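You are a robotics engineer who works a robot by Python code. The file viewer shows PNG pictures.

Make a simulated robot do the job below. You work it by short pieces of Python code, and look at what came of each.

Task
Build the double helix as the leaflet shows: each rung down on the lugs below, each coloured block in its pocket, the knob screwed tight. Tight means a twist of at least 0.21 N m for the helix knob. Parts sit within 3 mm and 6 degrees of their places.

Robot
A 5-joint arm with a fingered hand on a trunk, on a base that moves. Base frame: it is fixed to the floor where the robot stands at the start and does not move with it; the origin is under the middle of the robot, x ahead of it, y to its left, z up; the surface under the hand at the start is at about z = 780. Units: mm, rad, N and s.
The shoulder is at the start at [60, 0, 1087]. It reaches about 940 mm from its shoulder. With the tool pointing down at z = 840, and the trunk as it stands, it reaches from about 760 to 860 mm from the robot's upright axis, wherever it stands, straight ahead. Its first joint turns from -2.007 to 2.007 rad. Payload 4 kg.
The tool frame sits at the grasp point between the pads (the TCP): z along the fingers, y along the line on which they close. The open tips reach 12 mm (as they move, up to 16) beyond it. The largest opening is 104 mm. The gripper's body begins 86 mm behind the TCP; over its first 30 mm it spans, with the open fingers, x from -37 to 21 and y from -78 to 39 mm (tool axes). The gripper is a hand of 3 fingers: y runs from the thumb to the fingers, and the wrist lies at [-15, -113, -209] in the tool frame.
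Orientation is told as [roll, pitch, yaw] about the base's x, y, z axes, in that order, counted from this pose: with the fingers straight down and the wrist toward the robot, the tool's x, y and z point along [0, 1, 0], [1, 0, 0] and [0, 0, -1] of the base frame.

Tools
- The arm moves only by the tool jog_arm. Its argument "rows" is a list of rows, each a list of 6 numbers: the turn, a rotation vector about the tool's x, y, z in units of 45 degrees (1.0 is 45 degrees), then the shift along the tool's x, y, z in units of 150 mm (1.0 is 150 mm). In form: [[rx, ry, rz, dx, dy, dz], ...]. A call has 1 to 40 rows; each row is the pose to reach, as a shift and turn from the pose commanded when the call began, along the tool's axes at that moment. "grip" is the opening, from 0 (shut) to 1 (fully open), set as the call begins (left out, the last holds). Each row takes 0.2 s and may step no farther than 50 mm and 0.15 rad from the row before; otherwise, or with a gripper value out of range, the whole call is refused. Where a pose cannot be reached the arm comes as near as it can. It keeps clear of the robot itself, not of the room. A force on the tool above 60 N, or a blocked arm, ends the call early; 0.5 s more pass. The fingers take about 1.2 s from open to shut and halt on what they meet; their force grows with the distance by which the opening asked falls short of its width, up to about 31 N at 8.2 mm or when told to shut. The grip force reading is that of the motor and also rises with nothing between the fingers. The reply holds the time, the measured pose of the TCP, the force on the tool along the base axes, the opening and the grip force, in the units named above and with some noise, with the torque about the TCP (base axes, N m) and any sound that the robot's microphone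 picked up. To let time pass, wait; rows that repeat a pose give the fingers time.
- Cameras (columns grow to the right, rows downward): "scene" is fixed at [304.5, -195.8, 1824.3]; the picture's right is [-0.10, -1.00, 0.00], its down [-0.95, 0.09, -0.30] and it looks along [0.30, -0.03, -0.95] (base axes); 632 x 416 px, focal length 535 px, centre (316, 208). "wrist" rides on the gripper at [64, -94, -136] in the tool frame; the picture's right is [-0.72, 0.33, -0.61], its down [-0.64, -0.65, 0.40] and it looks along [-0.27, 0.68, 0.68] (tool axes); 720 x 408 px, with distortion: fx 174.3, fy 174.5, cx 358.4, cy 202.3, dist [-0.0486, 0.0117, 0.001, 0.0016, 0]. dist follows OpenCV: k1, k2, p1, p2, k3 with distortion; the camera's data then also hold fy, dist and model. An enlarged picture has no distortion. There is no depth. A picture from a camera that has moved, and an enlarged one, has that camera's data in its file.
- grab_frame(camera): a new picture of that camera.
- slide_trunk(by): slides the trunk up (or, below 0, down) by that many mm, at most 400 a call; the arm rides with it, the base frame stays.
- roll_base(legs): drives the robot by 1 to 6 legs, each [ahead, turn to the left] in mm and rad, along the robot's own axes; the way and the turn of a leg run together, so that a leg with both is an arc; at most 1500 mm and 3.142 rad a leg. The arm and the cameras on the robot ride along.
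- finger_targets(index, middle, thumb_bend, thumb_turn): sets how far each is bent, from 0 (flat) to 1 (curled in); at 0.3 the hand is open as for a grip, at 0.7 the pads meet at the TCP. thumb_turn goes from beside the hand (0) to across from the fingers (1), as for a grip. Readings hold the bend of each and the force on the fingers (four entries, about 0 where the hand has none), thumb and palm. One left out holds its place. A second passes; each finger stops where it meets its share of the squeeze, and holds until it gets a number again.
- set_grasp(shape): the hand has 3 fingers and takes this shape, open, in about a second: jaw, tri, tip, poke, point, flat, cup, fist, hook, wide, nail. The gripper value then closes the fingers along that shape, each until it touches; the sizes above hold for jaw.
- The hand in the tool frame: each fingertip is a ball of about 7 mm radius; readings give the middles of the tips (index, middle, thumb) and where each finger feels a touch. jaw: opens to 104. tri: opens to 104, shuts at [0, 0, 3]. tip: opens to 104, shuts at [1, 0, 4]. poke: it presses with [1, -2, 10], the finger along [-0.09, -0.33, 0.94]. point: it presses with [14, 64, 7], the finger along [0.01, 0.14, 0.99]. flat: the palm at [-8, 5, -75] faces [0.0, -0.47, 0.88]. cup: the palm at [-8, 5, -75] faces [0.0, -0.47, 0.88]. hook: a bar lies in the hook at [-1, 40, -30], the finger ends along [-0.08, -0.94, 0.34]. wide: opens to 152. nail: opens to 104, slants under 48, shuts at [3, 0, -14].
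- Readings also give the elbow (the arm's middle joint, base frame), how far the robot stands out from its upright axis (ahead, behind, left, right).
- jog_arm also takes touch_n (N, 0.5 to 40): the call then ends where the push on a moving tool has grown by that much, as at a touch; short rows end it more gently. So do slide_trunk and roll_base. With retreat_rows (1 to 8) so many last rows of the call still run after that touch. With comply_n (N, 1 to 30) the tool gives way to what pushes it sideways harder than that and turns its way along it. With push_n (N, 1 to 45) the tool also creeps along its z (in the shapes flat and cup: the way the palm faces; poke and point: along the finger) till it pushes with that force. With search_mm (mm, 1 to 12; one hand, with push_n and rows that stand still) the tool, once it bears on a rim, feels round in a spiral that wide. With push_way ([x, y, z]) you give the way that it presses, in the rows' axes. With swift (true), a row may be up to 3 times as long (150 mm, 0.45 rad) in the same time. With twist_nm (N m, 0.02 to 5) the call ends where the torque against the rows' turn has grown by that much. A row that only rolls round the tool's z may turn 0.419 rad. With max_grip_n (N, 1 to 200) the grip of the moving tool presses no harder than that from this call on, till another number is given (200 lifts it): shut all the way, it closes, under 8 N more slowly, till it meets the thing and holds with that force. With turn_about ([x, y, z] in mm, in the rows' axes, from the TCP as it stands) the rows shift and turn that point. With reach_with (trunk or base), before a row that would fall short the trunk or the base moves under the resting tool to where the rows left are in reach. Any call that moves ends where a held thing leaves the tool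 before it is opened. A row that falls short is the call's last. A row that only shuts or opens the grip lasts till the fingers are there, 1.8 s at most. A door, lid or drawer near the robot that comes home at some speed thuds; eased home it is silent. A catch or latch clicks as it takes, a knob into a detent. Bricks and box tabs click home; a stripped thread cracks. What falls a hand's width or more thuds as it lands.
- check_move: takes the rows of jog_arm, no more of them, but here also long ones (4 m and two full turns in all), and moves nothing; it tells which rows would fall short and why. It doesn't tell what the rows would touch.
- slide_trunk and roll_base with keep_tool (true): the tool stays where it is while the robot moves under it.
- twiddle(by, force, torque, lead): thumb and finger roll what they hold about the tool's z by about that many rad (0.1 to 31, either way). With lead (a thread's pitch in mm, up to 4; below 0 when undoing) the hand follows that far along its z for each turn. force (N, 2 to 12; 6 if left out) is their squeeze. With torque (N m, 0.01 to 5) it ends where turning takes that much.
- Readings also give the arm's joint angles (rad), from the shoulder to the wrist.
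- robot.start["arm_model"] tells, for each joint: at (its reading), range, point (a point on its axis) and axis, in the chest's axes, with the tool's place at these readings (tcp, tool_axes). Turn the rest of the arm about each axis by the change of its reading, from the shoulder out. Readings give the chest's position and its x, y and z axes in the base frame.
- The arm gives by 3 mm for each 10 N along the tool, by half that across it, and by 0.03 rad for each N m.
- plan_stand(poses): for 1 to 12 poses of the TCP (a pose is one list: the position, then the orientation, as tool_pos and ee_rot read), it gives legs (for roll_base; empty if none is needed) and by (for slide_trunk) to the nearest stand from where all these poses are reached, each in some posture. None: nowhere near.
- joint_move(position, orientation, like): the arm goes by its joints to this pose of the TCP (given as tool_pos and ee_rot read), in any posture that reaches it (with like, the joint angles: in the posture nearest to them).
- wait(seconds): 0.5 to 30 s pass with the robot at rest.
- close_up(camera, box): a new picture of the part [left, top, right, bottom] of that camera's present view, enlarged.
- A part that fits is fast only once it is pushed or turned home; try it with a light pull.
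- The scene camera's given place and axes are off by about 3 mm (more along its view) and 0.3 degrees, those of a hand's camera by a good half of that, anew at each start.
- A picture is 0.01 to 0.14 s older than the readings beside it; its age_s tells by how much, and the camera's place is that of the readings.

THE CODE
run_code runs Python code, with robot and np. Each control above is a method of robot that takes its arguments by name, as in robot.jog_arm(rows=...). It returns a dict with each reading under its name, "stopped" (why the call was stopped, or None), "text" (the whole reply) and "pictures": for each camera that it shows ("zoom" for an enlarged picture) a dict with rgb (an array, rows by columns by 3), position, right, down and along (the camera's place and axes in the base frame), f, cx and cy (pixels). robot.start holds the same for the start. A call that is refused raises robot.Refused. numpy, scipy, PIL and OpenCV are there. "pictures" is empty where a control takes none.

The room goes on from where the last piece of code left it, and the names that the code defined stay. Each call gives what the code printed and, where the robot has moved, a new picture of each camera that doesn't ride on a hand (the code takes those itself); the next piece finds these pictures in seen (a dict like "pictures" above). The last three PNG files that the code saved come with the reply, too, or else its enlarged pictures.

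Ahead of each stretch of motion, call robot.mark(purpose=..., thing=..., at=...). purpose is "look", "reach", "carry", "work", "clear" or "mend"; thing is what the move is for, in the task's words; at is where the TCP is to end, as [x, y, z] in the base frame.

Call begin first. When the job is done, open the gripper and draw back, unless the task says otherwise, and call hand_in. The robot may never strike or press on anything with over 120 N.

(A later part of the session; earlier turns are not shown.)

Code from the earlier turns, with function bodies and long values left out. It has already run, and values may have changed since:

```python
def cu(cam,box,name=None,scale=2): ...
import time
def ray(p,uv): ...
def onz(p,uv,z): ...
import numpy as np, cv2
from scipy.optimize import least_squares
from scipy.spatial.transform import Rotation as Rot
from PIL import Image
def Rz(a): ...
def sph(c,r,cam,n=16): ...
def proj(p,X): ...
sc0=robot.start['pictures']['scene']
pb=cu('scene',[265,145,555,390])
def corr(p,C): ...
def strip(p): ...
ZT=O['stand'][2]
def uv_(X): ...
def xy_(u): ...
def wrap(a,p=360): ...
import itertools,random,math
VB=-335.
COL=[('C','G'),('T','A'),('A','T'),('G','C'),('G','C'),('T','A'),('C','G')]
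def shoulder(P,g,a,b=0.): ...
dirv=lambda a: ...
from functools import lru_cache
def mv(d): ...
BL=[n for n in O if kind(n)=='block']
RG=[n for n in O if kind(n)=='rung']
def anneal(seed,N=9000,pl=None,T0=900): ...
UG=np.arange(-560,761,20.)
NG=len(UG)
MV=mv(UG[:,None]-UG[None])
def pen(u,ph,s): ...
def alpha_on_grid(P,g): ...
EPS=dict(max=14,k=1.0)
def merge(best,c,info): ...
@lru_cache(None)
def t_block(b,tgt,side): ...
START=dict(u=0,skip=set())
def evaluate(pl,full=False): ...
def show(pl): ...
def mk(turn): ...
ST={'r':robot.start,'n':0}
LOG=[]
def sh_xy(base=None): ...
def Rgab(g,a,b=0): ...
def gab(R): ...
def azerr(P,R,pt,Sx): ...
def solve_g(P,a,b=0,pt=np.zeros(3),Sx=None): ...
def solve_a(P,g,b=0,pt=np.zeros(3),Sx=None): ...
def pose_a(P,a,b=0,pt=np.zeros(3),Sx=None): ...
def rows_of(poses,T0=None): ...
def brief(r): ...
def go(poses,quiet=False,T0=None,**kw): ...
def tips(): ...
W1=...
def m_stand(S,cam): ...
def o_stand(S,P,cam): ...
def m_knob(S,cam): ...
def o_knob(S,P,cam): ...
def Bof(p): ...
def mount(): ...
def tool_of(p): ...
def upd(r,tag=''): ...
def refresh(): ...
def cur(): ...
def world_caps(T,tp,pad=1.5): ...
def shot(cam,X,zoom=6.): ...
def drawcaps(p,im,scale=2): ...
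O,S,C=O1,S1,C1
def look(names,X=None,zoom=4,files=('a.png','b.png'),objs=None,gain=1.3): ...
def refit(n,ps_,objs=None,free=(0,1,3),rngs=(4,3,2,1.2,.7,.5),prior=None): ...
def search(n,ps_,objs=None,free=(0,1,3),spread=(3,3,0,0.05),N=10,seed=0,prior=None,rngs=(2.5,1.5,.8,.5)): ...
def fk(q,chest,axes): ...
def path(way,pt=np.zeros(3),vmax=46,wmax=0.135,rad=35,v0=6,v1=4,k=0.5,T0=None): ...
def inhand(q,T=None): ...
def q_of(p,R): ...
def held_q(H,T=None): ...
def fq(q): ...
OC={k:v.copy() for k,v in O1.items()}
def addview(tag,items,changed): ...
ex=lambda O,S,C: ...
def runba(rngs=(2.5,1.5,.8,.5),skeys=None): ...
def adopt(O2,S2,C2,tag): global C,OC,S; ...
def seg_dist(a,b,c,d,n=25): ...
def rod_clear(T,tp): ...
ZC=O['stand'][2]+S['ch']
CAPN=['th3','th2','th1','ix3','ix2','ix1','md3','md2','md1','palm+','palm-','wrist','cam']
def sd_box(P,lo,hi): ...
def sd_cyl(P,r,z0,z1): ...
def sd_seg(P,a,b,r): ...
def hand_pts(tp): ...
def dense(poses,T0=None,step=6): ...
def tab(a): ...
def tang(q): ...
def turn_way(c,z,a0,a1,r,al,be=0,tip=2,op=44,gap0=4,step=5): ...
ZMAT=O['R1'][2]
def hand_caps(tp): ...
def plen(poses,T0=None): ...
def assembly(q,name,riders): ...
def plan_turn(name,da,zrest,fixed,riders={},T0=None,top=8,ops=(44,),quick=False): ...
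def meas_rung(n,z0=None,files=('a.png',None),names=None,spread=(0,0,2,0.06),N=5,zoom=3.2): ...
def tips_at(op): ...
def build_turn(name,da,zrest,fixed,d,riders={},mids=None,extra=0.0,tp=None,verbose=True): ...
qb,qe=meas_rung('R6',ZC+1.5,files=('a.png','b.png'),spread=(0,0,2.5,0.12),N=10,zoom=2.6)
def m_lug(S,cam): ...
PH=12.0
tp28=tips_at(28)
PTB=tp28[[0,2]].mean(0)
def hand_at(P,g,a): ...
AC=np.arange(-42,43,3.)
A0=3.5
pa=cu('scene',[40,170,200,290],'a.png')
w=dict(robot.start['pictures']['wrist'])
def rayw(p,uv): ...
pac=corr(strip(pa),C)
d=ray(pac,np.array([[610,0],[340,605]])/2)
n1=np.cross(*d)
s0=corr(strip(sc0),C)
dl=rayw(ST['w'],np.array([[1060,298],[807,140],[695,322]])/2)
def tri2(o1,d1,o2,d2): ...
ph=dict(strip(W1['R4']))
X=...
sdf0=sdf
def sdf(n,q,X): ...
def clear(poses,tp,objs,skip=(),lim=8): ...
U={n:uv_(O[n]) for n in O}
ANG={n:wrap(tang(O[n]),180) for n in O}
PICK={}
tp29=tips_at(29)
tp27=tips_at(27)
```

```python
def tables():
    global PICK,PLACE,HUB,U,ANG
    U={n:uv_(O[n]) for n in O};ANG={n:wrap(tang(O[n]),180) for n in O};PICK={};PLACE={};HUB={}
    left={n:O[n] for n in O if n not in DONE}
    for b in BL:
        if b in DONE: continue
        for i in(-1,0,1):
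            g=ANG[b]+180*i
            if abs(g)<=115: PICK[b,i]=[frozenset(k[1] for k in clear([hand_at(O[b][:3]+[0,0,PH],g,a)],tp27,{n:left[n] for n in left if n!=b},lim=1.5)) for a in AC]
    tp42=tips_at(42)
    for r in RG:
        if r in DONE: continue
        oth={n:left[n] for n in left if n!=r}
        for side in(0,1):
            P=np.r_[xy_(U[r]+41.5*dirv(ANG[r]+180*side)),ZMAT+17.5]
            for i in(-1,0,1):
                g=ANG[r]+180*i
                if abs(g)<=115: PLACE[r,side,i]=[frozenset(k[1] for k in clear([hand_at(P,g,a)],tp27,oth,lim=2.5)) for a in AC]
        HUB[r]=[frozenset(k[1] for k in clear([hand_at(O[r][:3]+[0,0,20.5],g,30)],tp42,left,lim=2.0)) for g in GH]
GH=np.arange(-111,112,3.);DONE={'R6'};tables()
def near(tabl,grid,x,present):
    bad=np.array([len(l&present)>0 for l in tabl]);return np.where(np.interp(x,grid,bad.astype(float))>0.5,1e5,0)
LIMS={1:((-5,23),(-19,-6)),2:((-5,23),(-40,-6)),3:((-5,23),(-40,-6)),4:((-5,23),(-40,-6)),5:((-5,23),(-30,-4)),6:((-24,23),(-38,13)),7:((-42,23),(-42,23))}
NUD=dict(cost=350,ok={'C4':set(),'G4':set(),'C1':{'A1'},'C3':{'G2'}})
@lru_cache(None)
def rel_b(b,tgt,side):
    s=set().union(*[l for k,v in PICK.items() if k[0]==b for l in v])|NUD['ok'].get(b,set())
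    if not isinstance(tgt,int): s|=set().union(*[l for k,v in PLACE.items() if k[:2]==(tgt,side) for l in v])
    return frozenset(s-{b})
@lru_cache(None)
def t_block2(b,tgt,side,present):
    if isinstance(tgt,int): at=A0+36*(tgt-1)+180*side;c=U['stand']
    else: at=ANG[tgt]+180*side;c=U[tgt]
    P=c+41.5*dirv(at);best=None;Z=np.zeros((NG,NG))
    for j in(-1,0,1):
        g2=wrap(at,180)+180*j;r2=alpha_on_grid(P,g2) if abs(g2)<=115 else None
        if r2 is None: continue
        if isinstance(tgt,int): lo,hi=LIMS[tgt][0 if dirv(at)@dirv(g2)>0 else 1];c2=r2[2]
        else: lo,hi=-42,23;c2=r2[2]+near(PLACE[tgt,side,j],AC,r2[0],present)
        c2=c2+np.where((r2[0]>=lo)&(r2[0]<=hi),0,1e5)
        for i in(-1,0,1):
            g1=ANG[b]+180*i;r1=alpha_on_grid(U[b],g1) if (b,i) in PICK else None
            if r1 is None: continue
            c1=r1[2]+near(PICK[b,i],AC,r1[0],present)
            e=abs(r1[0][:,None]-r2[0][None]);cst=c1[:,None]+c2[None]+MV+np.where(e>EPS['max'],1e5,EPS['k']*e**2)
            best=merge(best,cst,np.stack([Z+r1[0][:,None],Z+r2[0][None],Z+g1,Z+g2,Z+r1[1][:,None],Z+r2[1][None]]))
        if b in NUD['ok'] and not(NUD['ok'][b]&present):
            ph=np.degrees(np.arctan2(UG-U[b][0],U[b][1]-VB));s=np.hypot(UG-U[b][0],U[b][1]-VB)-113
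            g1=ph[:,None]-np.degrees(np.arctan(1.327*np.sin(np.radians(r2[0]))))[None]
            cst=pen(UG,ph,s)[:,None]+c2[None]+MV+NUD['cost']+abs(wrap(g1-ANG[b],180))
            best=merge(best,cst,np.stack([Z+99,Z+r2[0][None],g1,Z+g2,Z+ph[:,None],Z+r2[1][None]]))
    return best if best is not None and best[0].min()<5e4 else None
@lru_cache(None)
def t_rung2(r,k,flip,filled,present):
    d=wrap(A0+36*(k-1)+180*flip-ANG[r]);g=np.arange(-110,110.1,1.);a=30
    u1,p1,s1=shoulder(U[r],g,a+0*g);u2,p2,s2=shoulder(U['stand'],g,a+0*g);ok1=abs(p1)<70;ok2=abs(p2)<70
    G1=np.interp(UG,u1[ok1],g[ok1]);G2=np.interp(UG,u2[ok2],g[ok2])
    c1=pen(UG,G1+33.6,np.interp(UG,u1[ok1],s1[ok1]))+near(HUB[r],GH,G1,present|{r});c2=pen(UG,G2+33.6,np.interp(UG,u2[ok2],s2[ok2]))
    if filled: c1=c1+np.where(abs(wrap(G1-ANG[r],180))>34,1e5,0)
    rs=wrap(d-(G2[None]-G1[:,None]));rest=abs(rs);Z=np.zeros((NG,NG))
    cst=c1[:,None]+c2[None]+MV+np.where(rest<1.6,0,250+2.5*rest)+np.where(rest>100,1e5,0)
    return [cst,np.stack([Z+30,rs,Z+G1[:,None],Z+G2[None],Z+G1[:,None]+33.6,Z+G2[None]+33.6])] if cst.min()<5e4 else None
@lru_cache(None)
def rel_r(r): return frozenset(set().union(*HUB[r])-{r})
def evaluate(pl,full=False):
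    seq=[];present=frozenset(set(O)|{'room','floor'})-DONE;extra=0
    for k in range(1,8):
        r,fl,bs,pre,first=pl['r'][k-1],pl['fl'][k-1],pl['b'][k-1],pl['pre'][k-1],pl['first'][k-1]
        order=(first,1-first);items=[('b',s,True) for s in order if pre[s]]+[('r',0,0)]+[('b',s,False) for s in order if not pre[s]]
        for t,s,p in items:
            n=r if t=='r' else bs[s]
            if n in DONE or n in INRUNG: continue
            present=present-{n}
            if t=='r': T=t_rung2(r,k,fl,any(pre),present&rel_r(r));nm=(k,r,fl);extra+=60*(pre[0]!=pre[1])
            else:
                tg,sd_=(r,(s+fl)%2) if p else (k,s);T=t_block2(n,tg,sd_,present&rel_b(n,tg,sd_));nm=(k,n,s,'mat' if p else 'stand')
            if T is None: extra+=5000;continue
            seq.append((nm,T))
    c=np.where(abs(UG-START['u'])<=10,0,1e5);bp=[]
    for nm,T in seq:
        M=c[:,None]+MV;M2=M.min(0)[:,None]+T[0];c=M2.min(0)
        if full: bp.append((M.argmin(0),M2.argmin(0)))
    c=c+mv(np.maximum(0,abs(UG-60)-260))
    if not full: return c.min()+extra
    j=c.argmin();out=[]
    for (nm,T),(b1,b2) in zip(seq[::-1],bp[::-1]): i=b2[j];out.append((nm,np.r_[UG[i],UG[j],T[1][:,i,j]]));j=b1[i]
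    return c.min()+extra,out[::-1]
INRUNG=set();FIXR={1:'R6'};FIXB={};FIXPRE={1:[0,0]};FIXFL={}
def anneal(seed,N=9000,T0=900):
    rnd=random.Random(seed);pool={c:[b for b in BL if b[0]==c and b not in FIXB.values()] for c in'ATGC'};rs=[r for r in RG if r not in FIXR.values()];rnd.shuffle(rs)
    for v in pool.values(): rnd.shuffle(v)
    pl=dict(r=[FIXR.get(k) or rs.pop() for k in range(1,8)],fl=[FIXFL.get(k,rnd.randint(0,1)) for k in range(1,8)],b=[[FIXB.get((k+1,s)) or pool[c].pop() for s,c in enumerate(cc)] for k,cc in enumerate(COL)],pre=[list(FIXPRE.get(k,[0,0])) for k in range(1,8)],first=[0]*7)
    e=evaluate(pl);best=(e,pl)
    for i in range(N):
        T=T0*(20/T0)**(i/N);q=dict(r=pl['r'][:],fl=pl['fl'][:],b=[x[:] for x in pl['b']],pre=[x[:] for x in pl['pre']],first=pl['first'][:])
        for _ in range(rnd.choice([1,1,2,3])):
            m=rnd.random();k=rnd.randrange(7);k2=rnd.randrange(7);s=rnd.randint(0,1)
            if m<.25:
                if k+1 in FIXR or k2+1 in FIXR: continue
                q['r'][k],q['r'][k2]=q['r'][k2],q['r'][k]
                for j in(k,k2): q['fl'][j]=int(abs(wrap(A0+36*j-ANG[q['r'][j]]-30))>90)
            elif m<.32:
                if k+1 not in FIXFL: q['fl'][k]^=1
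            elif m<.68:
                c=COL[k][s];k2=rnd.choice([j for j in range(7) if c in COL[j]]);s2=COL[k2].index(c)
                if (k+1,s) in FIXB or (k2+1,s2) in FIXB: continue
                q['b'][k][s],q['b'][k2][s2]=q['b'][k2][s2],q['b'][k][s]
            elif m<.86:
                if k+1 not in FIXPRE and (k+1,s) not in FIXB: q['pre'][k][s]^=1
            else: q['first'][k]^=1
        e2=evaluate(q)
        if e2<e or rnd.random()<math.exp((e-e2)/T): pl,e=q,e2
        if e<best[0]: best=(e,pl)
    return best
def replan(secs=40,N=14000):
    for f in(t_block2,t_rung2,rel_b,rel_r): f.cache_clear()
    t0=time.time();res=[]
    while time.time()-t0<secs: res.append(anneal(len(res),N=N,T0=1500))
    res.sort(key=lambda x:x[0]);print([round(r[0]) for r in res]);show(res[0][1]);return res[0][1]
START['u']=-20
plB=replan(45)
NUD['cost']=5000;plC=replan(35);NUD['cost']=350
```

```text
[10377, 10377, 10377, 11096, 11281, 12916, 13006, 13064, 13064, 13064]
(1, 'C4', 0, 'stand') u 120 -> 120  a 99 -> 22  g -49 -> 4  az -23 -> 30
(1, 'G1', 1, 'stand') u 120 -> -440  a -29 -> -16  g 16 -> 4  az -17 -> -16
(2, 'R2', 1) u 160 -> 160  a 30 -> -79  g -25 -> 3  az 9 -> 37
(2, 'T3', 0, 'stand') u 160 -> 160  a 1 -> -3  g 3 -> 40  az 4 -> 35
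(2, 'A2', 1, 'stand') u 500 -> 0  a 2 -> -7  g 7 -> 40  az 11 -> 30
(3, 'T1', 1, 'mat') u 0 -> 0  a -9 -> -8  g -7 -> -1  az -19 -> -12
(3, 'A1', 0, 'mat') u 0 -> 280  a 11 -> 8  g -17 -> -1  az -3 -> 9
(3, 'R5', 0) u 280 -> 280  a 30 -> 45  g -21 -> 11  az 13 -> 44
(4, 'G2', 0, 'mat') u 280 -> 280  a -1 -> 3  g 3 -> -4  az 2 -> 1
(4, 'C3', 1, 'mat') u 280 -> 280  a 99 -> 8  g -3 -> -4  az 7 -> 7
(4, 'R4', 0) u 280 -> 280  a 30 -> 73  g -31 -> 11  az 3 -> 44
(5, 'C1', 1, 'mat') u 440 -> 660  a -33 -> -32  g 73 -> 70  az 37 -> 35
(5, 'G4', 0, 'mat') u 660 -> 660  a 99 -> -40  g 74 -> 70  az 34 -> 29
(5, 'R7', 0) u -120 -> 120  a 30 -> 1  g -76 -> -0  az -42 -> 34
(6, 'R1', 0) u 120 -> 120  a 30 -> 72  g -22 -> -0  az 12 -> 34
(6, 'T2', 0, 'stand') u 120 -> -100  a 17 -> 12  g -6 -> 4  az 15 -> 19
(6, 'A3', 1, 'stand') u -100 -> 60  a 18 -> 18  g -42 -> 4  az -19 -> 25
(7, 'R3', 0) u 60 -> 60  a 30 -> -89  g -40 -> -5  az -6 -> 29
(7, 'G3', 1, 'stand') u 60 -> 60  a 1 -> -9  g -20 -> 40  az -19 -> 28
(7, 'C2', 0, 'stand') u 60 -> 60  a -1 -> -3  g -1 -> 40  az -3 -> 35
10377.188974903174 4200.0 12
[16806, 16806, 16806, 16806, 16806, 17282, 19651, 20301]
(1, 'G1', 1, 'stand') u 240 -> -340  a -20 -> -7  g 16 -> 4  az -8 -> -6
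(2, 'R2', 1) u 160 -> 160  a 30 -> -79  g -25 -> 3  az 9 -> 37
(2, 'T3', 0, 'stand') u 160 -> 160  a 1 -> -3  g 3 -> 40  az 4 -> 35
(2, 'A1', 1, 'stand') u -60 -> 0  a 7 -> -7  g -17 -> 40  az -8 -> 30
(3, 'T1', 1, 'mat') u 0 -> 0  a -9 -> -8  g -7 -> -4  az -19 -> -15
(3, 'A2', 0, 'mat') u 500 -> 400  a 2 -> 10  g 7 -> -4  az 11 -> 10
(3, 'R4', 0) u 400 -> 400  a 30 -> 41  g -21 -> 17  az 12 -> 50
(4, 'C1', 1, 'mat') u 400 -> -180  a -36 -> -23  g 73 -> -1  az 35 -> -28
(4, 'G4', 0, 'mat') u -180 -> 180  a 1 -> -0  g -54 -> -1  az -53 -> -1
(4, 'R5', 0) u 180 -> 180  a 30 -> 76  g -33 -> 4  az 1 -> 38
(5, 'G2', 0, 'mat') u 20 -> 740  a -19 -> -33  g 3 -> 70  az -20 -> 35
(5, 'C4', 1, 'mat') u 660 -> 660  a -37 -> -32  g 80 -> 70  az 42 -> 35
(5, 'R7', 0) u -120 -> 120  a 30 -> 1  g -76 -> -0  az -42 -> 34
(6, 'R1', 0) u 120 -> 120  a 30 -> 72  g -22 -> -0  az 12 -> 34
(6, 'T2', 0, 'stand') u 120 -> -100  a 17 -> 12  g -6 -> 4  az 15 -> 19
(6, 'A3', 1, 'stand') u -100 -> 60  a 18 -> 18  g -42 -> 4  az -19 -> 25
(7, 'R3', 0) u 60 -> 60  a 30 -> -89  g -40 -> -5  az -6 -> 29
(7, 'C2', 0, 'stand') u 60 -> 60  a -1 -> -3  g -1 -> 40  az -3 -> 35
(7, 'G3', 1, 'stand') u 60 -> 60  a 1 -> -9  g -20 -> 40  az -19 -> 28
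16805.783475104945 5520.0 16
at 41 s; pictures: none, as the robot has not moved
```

```python
VAR={'R7':'R7'}
def add_variants():
    for a in(40,30,20,10,0,-10):
        n='R7n%d'%a;U[n]=U['R7']+[-12,4];ANG[n]=a;HUB[n]=[frozenset()]*len(GH);VAR[n]='R7'
        for s in(0,1):
            for j in(-1,0,1): PLACE[n,s,j]=[frozenset()]*len(AC)
add_variants()
ev0=evaluate
def evaluate(pl,full=False):
    seq=[];present=frozenset(set(O)|{'room','floor'})-DONE;extra=0
    for k in range(1,8):
        r,fl,bs,pre,first=pl['r'][k-1],pl['fl'][k-1],pl['b'][k-1],pl['pre'][k-1],pl['first'][k-1]
        if r=='R7' and pl.get('v','R7')!='R7' and r not in DONE: r=pl['v'];present=present-{'R7'};extra+=300+2*abs(70-ANG[r])
        order=(first,1-first);items=[('b',s,True) for s in order if pre[s]]+[('r',0,0)]+[('b',s,False) for s in order if not pre[s]]
        for t,s,p in items:
            n=r if t=='r' else bs[s]
            if n in DONE or n in INRUNG: continue
            present=present-{n}
            if t=='r': T=t_rung2(r,k,fl,any(pre),present&rel_r(r));nm=(k,r,fl);extra+=60*(pre[0]!=pre[1])
            else:
                tg,sd_=(r,(s+fl)%2) if p else (k,s);T=t_block2(n,tg,sd_,present&rel_b(n,tg,sd_));nm=(k,n,s,'mat' if p else 'stand')
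            if T is None: extra+=5000;continue
            seq.append((nm,T))
    c=np.where(abs(UG-START['u'])<=10,0,1e5);bp=[]
    for nm,T in seq:
        M=c[:,None]+MV;M2=M.min(0)[:,None]+T[0];c=M2.min(0)
        if full: bp.append((M.argmin(0),M2.argmin(0)))
    c=c+mv(np.maximum(0,abs(UG-60)-260))
    if not full: return c.min()+extra
    j=c.argmin();out=[]
    for (nm,T),(b1,b2) in zip(seq[::-1],bp[::-1]): i=b2[j];out.append((nm,np.r_[UG[i],UG[j],T[1][:,i,j]]));j=b1[i]
    return c.min()+extra,out[::-1]
def anneal(seed,N=9000,T0=900):
    rnd=random.Random(seed);pool={c:[b for b in BL if b[0]==c and b not in FIXB.values()] for c in'ATGC'};rs=[r for r in RG if r not in FIXR.values()];rnd.shuffle(rs)
    for v in pool.values(): rnd.shuffle(v)
    pl=dict(v=rnd.choice(list(VAR)),r=[FIXR.get(k) or rs.pop() for k in range(1,8)],fl=[FIXFL.get(k,rnd.randint(0,1)) for k in range(1,8)],b=[[FIXB.get((k+1,s)) or pool[c].pop() for s,c in enumerate(cc)] for k,cc in enumerate(COL)],pre=[list(FIXPRE.get(k,[1,1] if k in(3,4,5) else [0,0])) for k in range(1,8)],first=[0]*7)
    e=evaluate(pl);best=(e,pl)
    for i in range(N):
        T=T0*(20/T0)**(i/N);q=dict(v=pl['v'],r=pl['r'][:],fl=pl['fl'][:],b=[x[:] for x in pl['b']],pre=[x[:] for x in pl['pre']],first=pl['first'][:])
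        for _ in range(rnd.choice([1,1,2,3])):
            m=rnd.random();k=rnd.randrange(7);k2=rnd.randrange(7);s=rnd.randint(0,1)
            if m<.22:
                if k+1 in FIXR or k2+1 in FIXR: continue
                q['r'][k],q['r'][k2]=q['r'][k2],q['r'][k]
                for j in(k,k2): q['fl'][j]=int(abs(wrap(A0+36*j-ANG[q['v'] if q['r'][j]=='R7' else q['r'][j]]-35))>90)
            elif m<.28: q['v']=rnd.choice(list(VAR))
            elif m<.34:
                if k+1 not in FIXFL: q['fl'][k]^=1
            elif m<.72:
                c=COL[k][s];k2=rnd.choice([j for j in range(7) if c in COL[j]]);s2=COL[k2].index(c)
                if (k+1,s) in FIXB or (k2+1,s2) in FIXB: continue
                q['b'][k][s],q['b'][k2][s2]=q['b'][k2][s2],q['b'][k][s]
            elif m<.86:
                if k+1 not in FIXPRE and (k+1,s) not in FIXB: q['pre'][k][s]^=1
            else: q['first'][k]^=1
        e2=evaluate(q)
        if e2<e or rnd.random()<math.exp((e-e2)/T): pl,e=q,e2
        if e<best[0]: best=(e,pl)
    return best
plB=replan(70,N=16000)
```

```text
[8767, 8767, 8767, 8767, 8767, 8767, 8767, 8767, 8767, 8767, 8767, 8767, 12814, 12916]
(1, 'C4', 0, 'stand') u 120 -> 120  a 99 -> 22  g -49 -> 4  az -23 -> 30
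(1, 'G1', 1, 'stand') u 120 -> -440  a -29 -> -16  g 16 -> 4  az -17 -> -16
(2, 'R2', 1) u 160 -> 160  a 30 -> -79  g -25 -> 3  az 9 -> 37
(2, 'T3', 0, 'stand') u 160 -> 160  a 1 -> -3  g 3 -> 40  az 4 -> 35
(2, 'A1', 1, 'stand') u -60 -> 0  a 7 -> -7  g -17 -> 40  az -8 -> 30
(3, 'T1', 1, 'mat') u 280 -> 280  a 12 -> 6  g -7 -> -10  az 8 -> -3
(3, 'A2', 0, 'mat') u 280 -> 280  a -11 -> -0  g 7 -> -10  az -7 -> -10
(3, 'R7n-10', 0) u 280 -> 280  a 30 -> 33  g -42 -> 11  az -8 -> 44
(4, 'G2', 0, 'mat') u 280 -> 280  a -1 -> 3  g 3 -> -4  az 2 -> 1
(4, 'C1', 1, 'mat') u 280 -> 280  a 99 -> 8  g 15 -> -4  az 25 -> 7
(4, 'R4', 0) u 280 -> 280  a 30 -> 73  g -31 -> 11  az 3 -> 44
(5, 'G4', 0, 'mat') u 280 -> 280  a 99 -> 15  g -30 -> -1  az -12 -> 18
(5, 'C3', 1, 'mat') u 280 -> 280  a 99 -> 8  g -3 -> -1  az 7 -> 9
(5, 'R5', 1) u 280 -> 40  a 30 -> -46  g -21 -> -7  az 13 -> 27
(6, 'R1', 0) u 40 -> 40  a 30 -> 71  g -30 -> -7  az 4 -> 27
(6, 'T2', 0, 'stand') u 40 -> -100  a 9 -> 12  g -6 -> 4  az 6 -> 19
(6, 'A3', 1, 'stand') u -100 -> 60  a 18 -> 18  g -42 -> 4  az -19 -> 25
(7, 'R3', 0) u 60 -> 60  a 30 -> -89  g -40 -> -5  az -6 -> 29
(7, 'G3', 1, 'stand') u 60 -> 60  a 1 -> -9  g -20 -> 40  az -19 -> 28
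(7, 'C2', 0, 'stand') u 60 -> 60  a -1 -> -3  g -1 -> 40  az -3 -> 35
8767.068802816893 2400.0 9
at 41 s; pictures: none, as the robot has not moved
```

```python
for k in PICK:
    if k[0]=='G3': PICK[k]=[frozenset()if a<=6 else l for a,l in zip(AC,PICK[k])]
plD=replan(45,N=16000)
Sx=sh_xy();print(uv_(Sx))
for side in(0,1):
    P=O['R6'][:3]+Rz(tab(A0+180*side))@[41.5,0,17.5];print(side,solve_a(P,4.0,0,PTB))
print('G3',solve_a(O['G3'][:3]+[0,0,PH],ANG['G3'],0,PTB),'C4 yaw wanted',solve_g(O['C4'][:3]+[0,0,PH],12,0,PTB))
```

```text
[8767, 8767, 8767, 8767, 8767, 8767, 8767, 8767, 12936]
(1, 'C4', 0, 'stand') u 120 -> 120  a 99 -> 22  g -49 -> 4  az -23 -> 30
(1, 'G1', 1, 'stand') u 120 -> -440  a -29 -> -16  g 16 -> 4  az -17 -> -16
(2, 'R2', 1) u 160 -> 160  a 30 -> -79  g -25 -> 3  az 9 -> 37
(2, 'T3', 0, 'stand') u 160 -> 160  a 1 -> -3  g 3 -> 40  az 4 -> 35
(2, 'A1', 1, 'stand') u -60 -> 0  a 7 -> -7  g -17 -> 40  az -8 -> 30
(3, 'A2', 0, 'mat') u 280 -> 280  a -11 -> -0  g 7 -> -10  az -7 -> -10
(3, 'T1', 1, 'mat') u 280 -> 280  a 12 -> 6  g -7 -> -10  az 8 -> -3
(3, 'R7n-10', 0) u 280 -> 280  a 30 -> 33  g -42 -> 11  az -8 -> 44
(4, 'G2', 0, 'mat') u 280 -> 280  a -1 -> 3  g 3 -> -4  az 2 -> 1
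(4, 'C1', 1, 'mat') u 280 -> 280  a 99 -> 8  g 15 -> -4  az 25 -> 7
(4, 'R4', 0) u 280 -> 280  a 30 -> 73  g -31 -> 11  az 3 -> 44
(5, 'C3', 1, 'mat') u 280 -> 280  a 99 -> 8  g -3 -> -1  az 7 -> 9
(5, 'G4', 0, 'mat') u 280 -> 280  a 99 -> 15  g -30 -> -1  az -12 -> 18
(5, 'R5', 1) u 280 -> 40  a 30 -> -46  g -21 -> -7  az 13 -> 27
(6, 'R1', 0) u 40 -> 40  a 30 -> 71  g -30 -> -7  az 4 -> 27
(6, 'T2', 0, 'stand') u 40 -> -100  a 9 -> 12  g -6 -> 4  az 6 -> 19
(6, 'A3', 1, 'stand') u -100 -> 60  a 18 -> 18  g -42 -> 4  az -19 -> 25
(7, 'R3', 0) u 60 -> 60  a 30 -> -89  g -40 -> -5  az -6 -> 29
(7, 'G3', 1, 'stand') u 60 -> 60  a 1 -> -9  g -20 -> 40  az -19 -> 28
(7, 'C2', 0, 'stand') u 60 -> 60  a -1 -> -3  g -1 -> 40  az -3 -> 35
8767.068802816893 2400.0 9
[ -23.25 -325.92]
0 10.929491904204903
1 17.703312527315045
G3 -5.406253786382242 C4 yaw wanted -55.51050200862705
at 41 s; pictures: none, as the robot has not moved
```

```python
print('mat',uv_(onz(corr(strip(pb),C),np.array([[170,550],[970,800],[1078,245],[339,37]])/2,ZMAT)))
def sim_push(c0,a0,x0,sg,dirs,c=20.,mu=1.0,hw=10,hl=21,ds=0.5):
    """table frame; finger on the side that turns the part by sign sg, x0 along its axis; dirs(angle turned) -> push direction (deg) or None to stop"""
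    p=np.array(c0,float);a=np.radians(a0);sy=-sg*np.sign(x0);R2=lambda t:np.array([[np.cos(t),-np.sin(t)],[np.sin(t),np.cos(t)]])
    f=p+R2(a)@[x0,sy*(hw+6.8)];out=[(f.copy(),p.copy(),a0,x0)]
    for i in range(400):
        d=dirs(np.degrees(a)-a0,i*ds)
        if d is None: break
        v=dirv(d)*ds;loc=R2(-a)@(f-p);r=np.array([loc[0],sy*hw]);vp=R2(-a)@v;rp=np.array([-r[1],r[0]])
        M=np.eye(2)+np.outer(rp,rp)/c**2;F=np.linalg.solve(M,vp);fn=-sy*F[1]
        if fn>0:
            if abs(F[0])>mu*fn: F=np.array([np.sign(F[0])*mu,-sy]);F=F*vp[1]/(M@F)[1]
            p=p+R2(a)@F;a+=rp@F/c**2
        f=f+v;out.append((f.copy(),p.copy(),np.degrees(a),(R2(-a)@(f-p))[0]))
    return out
for c_ in(15,23):
    for fr in(0,0.5,1):
        o=sim_push(U['C4'],ANG['C4'],15,1,lambda t,s:None if t>45 else ANG['C4']+90+fr*t,c=c_);print(c_,fr,len(o)*0.5,o[-1])
```

```text
mat [[-54.78  73.87]
 [401.59  76.02]
 [401.57 404.09]
 [-55.94 401.4 ]]
15 0 26.0 (array([294.64, 117.28]), array([286.63,  99.61]), np.float64(125.75226518645556), np.float64(9.655971045320472))
15 0.5 27.5 (array([292.94, 112.44]), array([284.83,  94.79]), np.float64(125.34458549470773), np.float64(9.699563349749644))
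15 1 31.5 (array([290.37, 106.05]), array([282.32,  88.4 ]), np.float64(125.6255280950691), np.float64(9.658952204443374))
23 0 42.0 (array([278.87, 120.01]), array([270.81, 102.38]), np.float64(125.57988663502334), np.float64(9.64978828976375))
23 0.5 44.5 (array([276.06, 111.94]), array([267.9 ,  94.33]), np.float64(125.1992692526446), np.float64(9.6920772472902))
23 1 51.0 (array([271.93, 101.4 ]), array([263.81,  83.79]), np.float64(125.3267725711249), np.float64(9.672495865822672))
at 41 s; pictures: none, as the robot has not moved
```

```python
def X3(u,z): return np.r_[xy_(np.array(u,float)),z]
def world(ex=()): return {n:O[n] for n in O if n not in ex}
def chk(ps,tp,ex=(),skip=(),lim=4,T0=None,reach=True):
    cl=clear(dense(ps,T0),tp,world(ex),skip=skip,lim=lim)
    t=robot.check_move(rows=rows_of(ps))['text'].split('\n')[0] if reach and T0 is None and len(ps)<=40 else ''
    print(len(ps),'rows;',t,'; gaps',cl);return cl
def grip_for(op): return 0.43+(op-40.9)*(0.04/8.1) if op>=35 else op/95.
T=cur();tp=tips();pt=tp[0];g=gab(T[1]);s=T[0]+T[1]@pt
f0=U['C4']+15*dirv(ANG['C4'])+(16.8+4.5)*dirv(ANG['C4']-90);f1=f0+(4.5+33)*dirv(ANG['C4']+90);z=ZMAT+12
A=path([(s+[-9,0,50],g[1],-8),(X3(f0,z+85),11,0),(X3(f0,z),11,0)],pt=pt,rad=[35,65])
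B=path([(X3(f1,z),11,0)],pt=pt,T0=A[-1],vmax=8,v0=5,v1=4)
chk(A,tp);chk(B,tp,ex=('C4',),T0=A[-1]);print(robot.check_move(rows=rows_of(A+B))['text'])
```

```text
19 rows; every row is in reach ; gaps {}
6 rows;  ; gaps {}
every row is in reach
fingertips at the last pose, as now bent (base frame): [[349.0, -458.0, 798.0], [321.0, -430.0, 848.0], [331.0, -395.0, 800.0]]
at 41 s; pictures: scene
```

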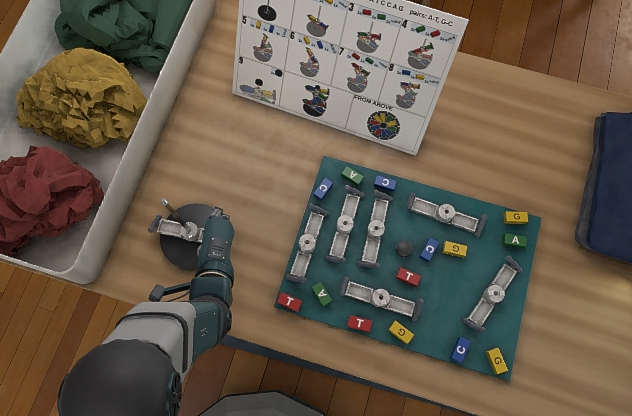

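```python
import re,ast
def ctips(row):
    t=robot.check_move(rows=[list(map(float,row))])['text'];return np.array(ast.literal_eval(re.search(r'base frame\): (\[\[.*\]\])',t).group(1))),t
t0=time.time()
for row in([0,0,0,0,0,0],[4,0,0,0,0,0],[0,0,0,6,0,0]): print(ctips(row)[1])
print(time.time()-t0)
```

```text
every row is in reach
fingertips at the last pose, as now bent (base frame): [[617.0, -35.0, 836.0], [564.0, -39.0, 870.0], [559.0, -12.0, 817.0]]
would fall short: row 1 (row 1: the arm can't take that pose from this posture; short by 2.0 mm and 3.089 rad; no clear posture reaches the last pose from here; with reach_with the robot looks for a place from which the rows are in reach)
fingertips at the last pose, as now bent (base frame): [[557.0, -13.0, 824.0], [606.0, -25.0, 785.0], [615.0, -36.0, 843.0]]
would fall short: row 1 (row 1: the arm can't take that pose from this posture; short by 889.0 mm and 0.017 rad; no clear posture reaches the last pose from here; with reach_with the robot looks for a place from which the rows are in reach)
fingertips at the last pose, as now bent (base frame): [[858.0, 795.0, 1090.0], [805.0, 790.0, 1124.0], [800.0, 817.0, 1071.0]]
0.7036211490631104
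at 41 s; pictures: scene
```

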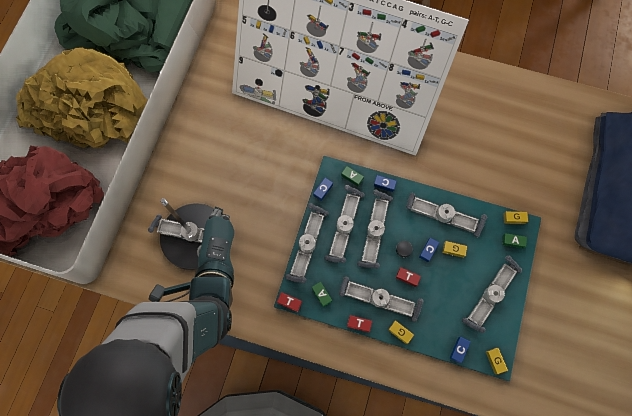

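```python
def cmd():
    if ST.get('cmd_n')==ST['n']: return ST['cmd']
    rows=[[0,0,0,0,0,0],[4,0,0,9.31,0,0],[0,4,0,0,9.17,0],[0,0,4,0,0,9.23],[0,0,0,-9.11,0,0],[4,0,0,0,-9.37,0],[0,4,0,0,0,-9.41],[0,0,4,0.013,0.021,0.002]]
    Y=[ctips(r)[0] for r in rows];p0,Rr=cur()
    def f(x):
        R=Rr@Rot.from_rotvec(x[3:6]/1000).as_matrix();t=x[6:].reshape(3,3)
        return np.concatenate([(p0+x[:3]+(np.array(r[3:])*150+t@Rot.from_rotvec(np.array(r[:3])*np.pi/4).as_matrix().T)@R.T-y).ravel() for r,y in zip(rows,Y)])
    x=least_squares(f,np.r_[np.zeros(6),np.array(ST['r']['fingertips']).ravel()]).x
    ST['cmd']=(p0+x[:3],Rr@Rot.from_rotvec(x[3:6]/1000).as_matrix(),x[6:].reshape(3,3));ST['cmd_n']=ST['n'];return ST['cmd']
def tips(): return cmd()[2]
TRK=[]
def go(poses,rel=False,quiet=False,**kw):
    """rel: rows from the measured pose (keeps the present tracking offset); else from the commanded pose"""
    T0=cur() if rel else cmd()[:2]
    r=upd(robot.jog_arm(rows=rows_of(poses,T0),**kw),'jog');p,R=cur()
    extra=[l for l in r['text'].split('\n') if not any(l.startswith(k+':') for k in robot.start) and l.strip() and not l.startswith(('joints allow','touch:','stopped in'))]
    e=p-poses[-1][0];TRK.append((rel,e,poses[-1][0]))
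    if not quiet: print(len(poses),'rows',brief(r),'| err',e,np.degrees(Rot.from_matrix(R@poses[-1][1].T).as_rotvec()),extra)
    return r
c=cmd();print(c[0]-cur()[0],np.degrees(Rot.from_matrix(c[1]@cur()[1].T).as_rotvec()),c[2])
robot.mark(purpose='reach',thing='blue C block for rung 1',at=list(map(float,A[-1][0])))
r=go(A)
T=cur();print('index at',uv_(T[0]+T[1]@tips()[0]),(T[0]+T[1]@tips()[0])[2]-ZMAT,'wanted',f0)
qw,qs=look(['C4'],X=O['C4'][:3],zoom=4)
```

```text
[-0.67 -0.04 -0.77] [ 0.15 -0.04  0.14] [[ -0.26  32.14   4.13]
 [ -8.94  -2.97 -47.88]
 [ -0.18 -33.08   3.22]]
19 rows t 44.7 pos [ 321.9 -458.6  803.2] gab [-54.5  10.9   0. ] F [-0.5, 0.0, -0.5] T [-0.01, -0.05, 0.01] open 49.2 grip 0.1 stop None | err [ 1.28 -1.9  -1.25] [-0.1   0.11 -0.05] []
index at [325.82 113.63] 10.847388560355284 wanted [324.19 112.14]
at 45 s; pictures: scene, a.png, b.png
```

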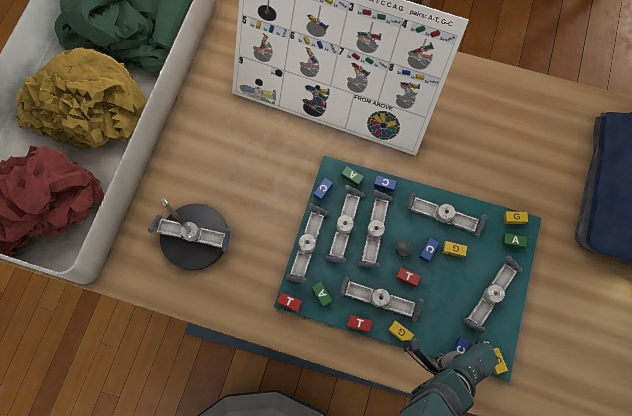

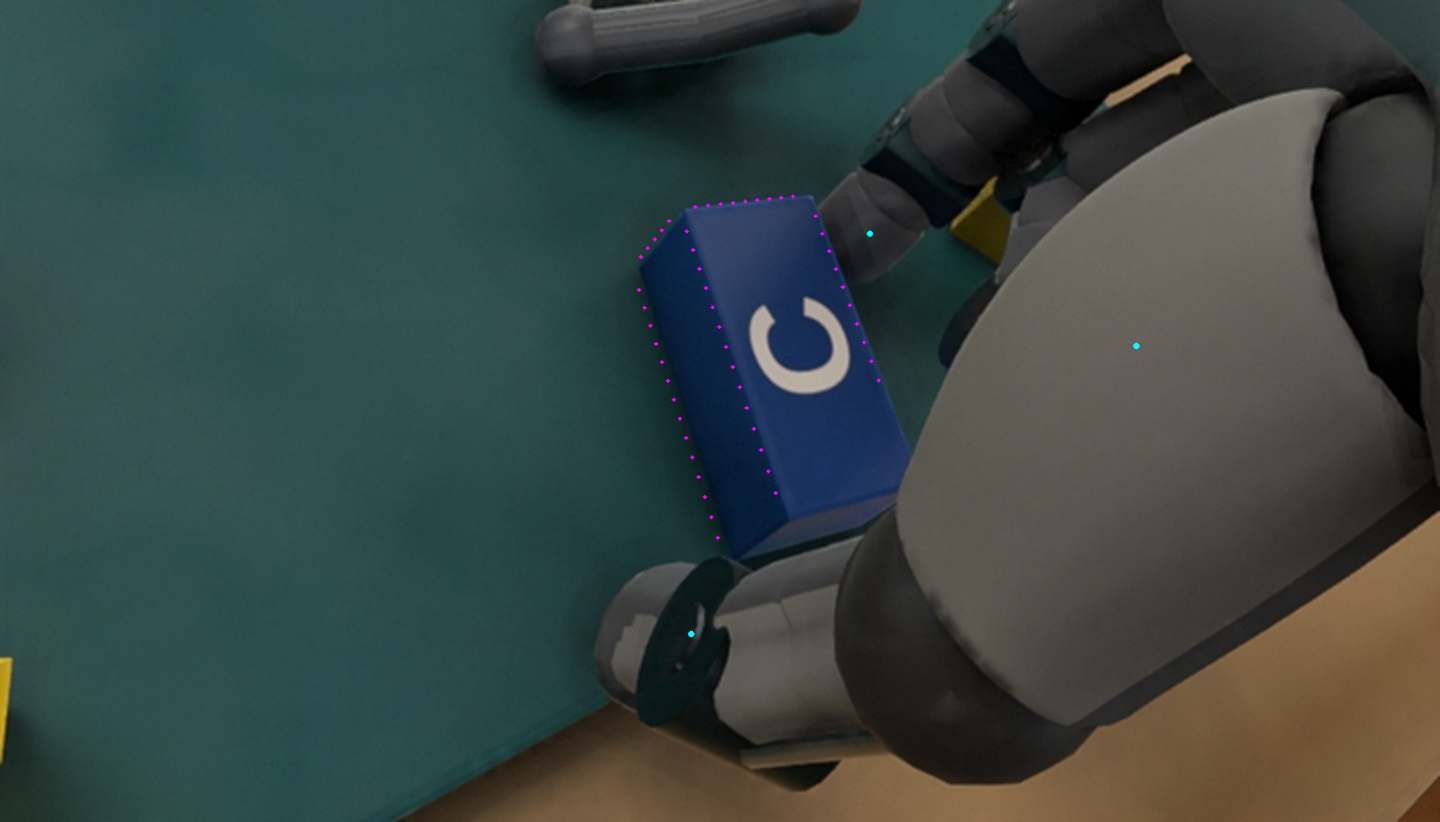

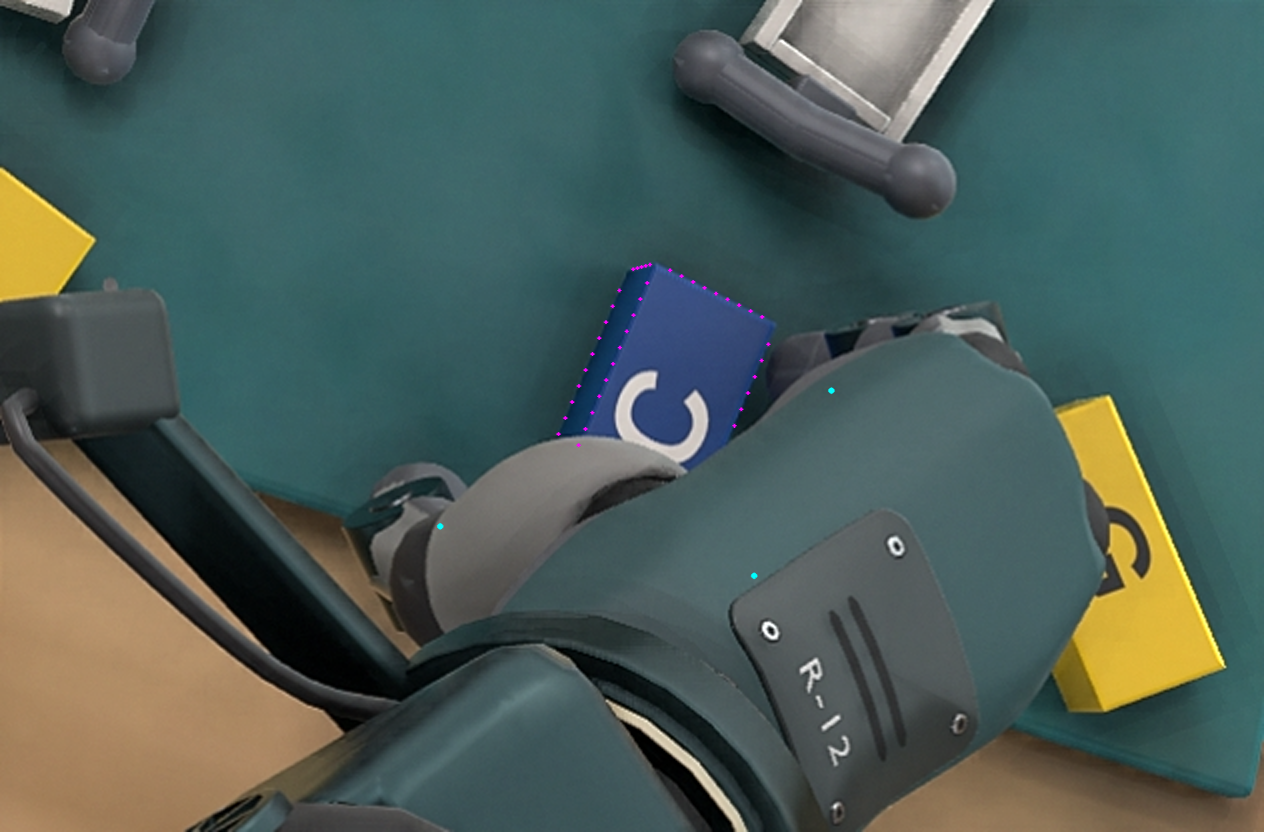

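```python
T=cur();tw=T[0]+tips()@T[1].T
z1=shot('wrist',tw[2],6);z2=shot('scene',tw[2],6)
def circ_im(p,X,r,gain=2.2,half=13):
    pc=corr(p,C);u=proj(pc,X)[0];ppm=pc['f']/((X-pc['position'])@pc['along']);sc=420/(2*half*ppm)
    M=np.array([[sc,0,210-(u[0]-0.5)*sc],[0,sc,210-(u[1]-0.5)*sc]])
    im=np.clip(cv2.warpAffine(p['rgb'],M,(420,420),flags=cv2.INTER_CUBIC)*gain,0,255).astype(np.uint8)
    for v in(proj(pc,sph(X,r,pc['position'],48)[0])-u)*sc+210: cv2.circle(im,(int(v[0]),int(v[1])),1,(255,0,255),-1)
    cv2.circle(im,(210,210),2,(0,255,255),-1);return im
Tb=tool_of(qb);twb=Tb[0]+tips()@Tb[1].T
Image.fromarray(np.vstack([np.hstack([circ_im(qb,twb[0],7),circ_im(qb,twb[2],7),circ_im(z1,tw[2],7)]),np.hstack([circ_im(qw,tw[0],7),circ_im(z2,tw[2],7),circ_im(qs,tw[0],7)])])).save('a.png')
```

```text
at 45 s; pictures: a.png
```

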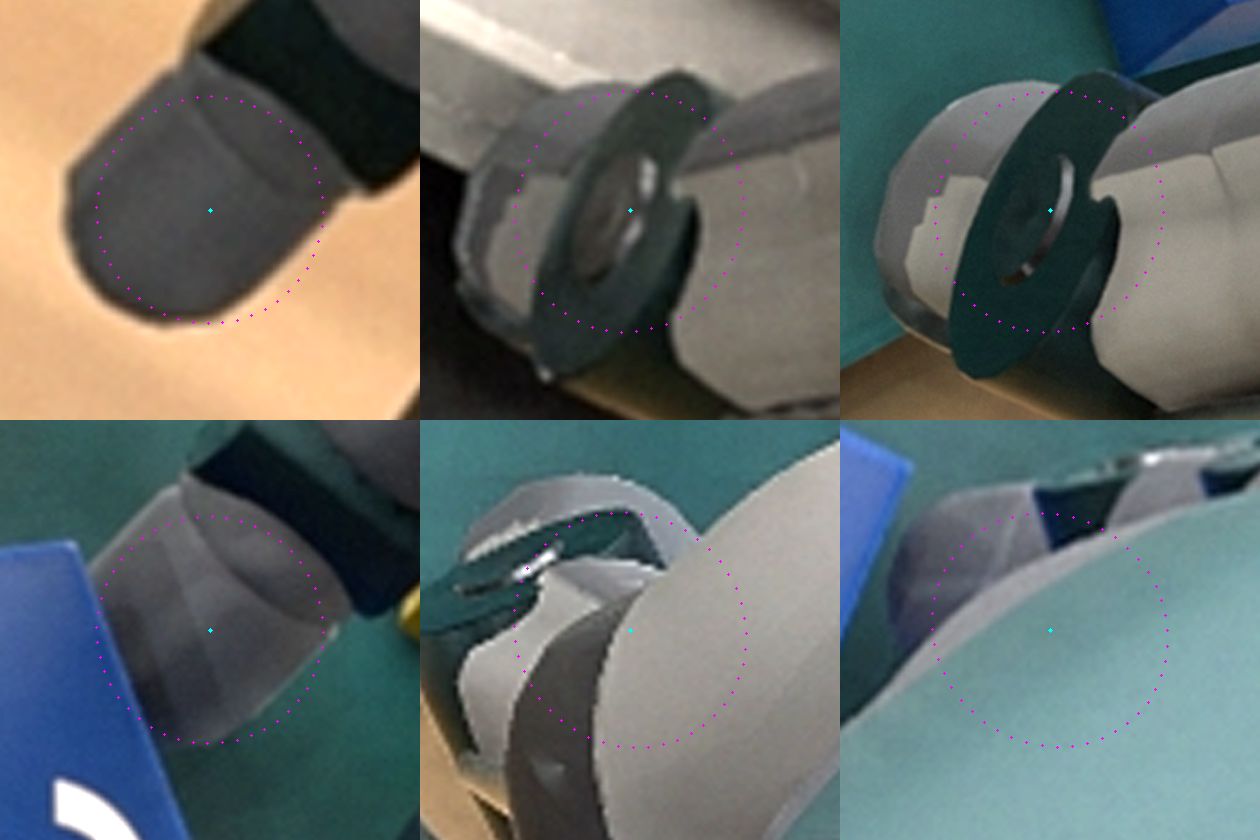

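```python
TIPOBS=[]
def add_tipobs(p,X,Tcam,px,half=13,w=1.0):
    pc=corr(strip(p),C);u=proj(pc,X)[0];ppm=pc['f']/((X-pc['position'])@pc['along']);sc=420/(2*half*ppm)
    TIPOBS.append((strip(p),np.array(X),np.array(Tcam),u+(np.array(px)-210)/sc,ppm,w))
add_tipobs(qb,twb[0],qb['position'],(180,212));add_tipobs(z1,tw[2],z1['position'],(170,215))
add_tipobs(z2,tw[2],z1['position'],(170,182));add_tipobs(qs,tw[0],z1['position'],(168,180))
def ex(O,S,C):
    r=[(O['stand'][2]-782)/6,(O['R1'][2]-O['stand'][2]-3)/1.0]
    for p,X,cam,u,ppm,w in TIPOBS:
        v=C.get(p['view'],np.zeros(6));X2=cam+v[3:]+Rot.from_rotvec(v[:3]/1000).apply(X-cam)
        r+=list((proj(corr(p,C),X2)[0]-u)/ppm/0.4*w)
    return np.array(r)
# views from the end of the turn (rung 1 seated) and from here
addview('b',[(qb,['R6','stand']),(qe,['R6'])],['R6','R5'])
wv=[(qw,['C4'])]+[(shot('wrist',O[n][:3]+[0,0,8],z),ns) for n,z,ns in(('R7',3.2,['R7']),('G3',4,['G3']),('T1',4,['T1','knob']),('C3',5,['C3','G2']),('R4',5,['R4']))]
addview('c',wv,['R6','R5'])
del OC['R6@c'];OC['R6@c']=OC['R6@b'].copy()
for VSIG in([0.5,0.5,0.5,.2,.2,.2],[2.5,2.5,2.5,1.2,1.2,1.2]):
    O2,S2,C2=runba((2,1.2,.7,.5));print(ex(O2,S2,C2))
    if VSIG[0]<1: tight=(O2,S2,C2)
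```

```text
2 8671 0.092 0.25
1.2 8625 0.084 0.06
0.7 8515 0.092 0.05
0.5 8489 0.086 0.04
{'bl': 42.0, 'bw': 20.01, 'bh': 17.19, 'hr': 16.0, 'hh': 27.29, 'ho': 4.22, 'tw': 26.84, 'pw': 20.89, 'th': 10.09, 'pz': 4.0, 't0': 17.21, 't1': 65.86, 'p0': 20.16, 'p1': 62.78, 'br': 73.96, 'ba': 0.21, 'bz0': 5.96, 'bz1': 25.08, 'bR': 5.74, 'sr': 67.6, 'sh': 6.67, 'cr': 17.96, 'ch': 20.43, 'rr': 3.8, 'rh': 230.9, 'rt': 2.93, 'kr': 15.74, 'kh': 18.04, 'kb': 5.95}
{'scene': [2.86, -4.22, 1.86, -0.53, -0.97, -0.12], 'wrist': [-2.61, 0.85, -1.41, -0.08, 1.31, -0.18], 'v0': [-0.82, 1.21, 0.52, -0.67, -0.2, -0.16], 'v2': [0.05, 0.21, -0.43, 0.07, -0.3, -0.02], 'v5': [0.02, -0.91, -0.68, 0.5, 0.14, 0.37], 'v11': [-0.01, 0.07, -0.05, 0.02, -0.03, -0.15], 'v12': [0.62, -0.83, 0.3, 0.08, 0.4, -0.04]}
stand [593.57  23.17 786.2    0.  ] mat 789.3123345234889 sd 0.5 [0.36, 0.42, 0.46, 0.2, 0.21, 0.44]
[ 0.7   0.12  0.49 -0.03  2.39 -0.53  1.74  0.98  1.61  0.96]
2 8671 0.092 0.31
1.2 8618 0.084 0.09
0.7 8508 0.089 0.12
0.5 8477 0.084 0.08
{'bl': 41.99, 'bw': 20.01, 'bh': 17.18, 'hr': 15.99, 'hh': 27.32, 'ho': 4.21, 'tw': 26.83, 'pw': 20.88, 'th': 10.13, 'pz': 4.0, 't0': 17.21, 't1': 65.83, 'p0': 20.15, 'p1': 62.76, 'br': 73.93, 'ba': 0.21, 'bz0': 5.98, 'bz1': 25.09, 'bR': 5.74, 'sr': 67.59, 'sh': 6.65, 'cr': 17.97, 'ch': 20.37, 'rr': 3.82, 'rh': 230.72, 'rt': 2.9, 'kr': 15.74, 'kh': 18.03, 'kb': 5.94}
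{'scene': [3.09, -3.99, 1.06, -0.29, -1.57, -0.51], 'wrist': [-2.35, 0.99, -0.63, 0.43, 1.4, 0.46], 'v0': [-1.32, 1.18, 0.4, -1.32, -0.2, -0.35], 'v2': [0.83, 1.16, -0.53, 0.46, -0.31, 0.24], 'v5': [0.06, 0.11, -1.62, 0.84, 0.17, 0.7], 'v11': [0.06, -0.44, -0.36, -0.11, 0.04, -0.59], 'v12': [1.44, -1.1, 0.5, 0.17, 0.55, -0.12]}
stand [593.74  22.53 785.96   0.  ] mat 789.0758841204982 sd 0.97 [1.1, 1.16, 1.26, 0.32, 0.35, 0.72]
[ 0.66  0.11 -0.82 -0.01  0.95  0.    0.22  0.29  0.03  0.11]
at 45 s; pictures: 213_zoom.png, 214_zoom.png, 215_zoom.png
```

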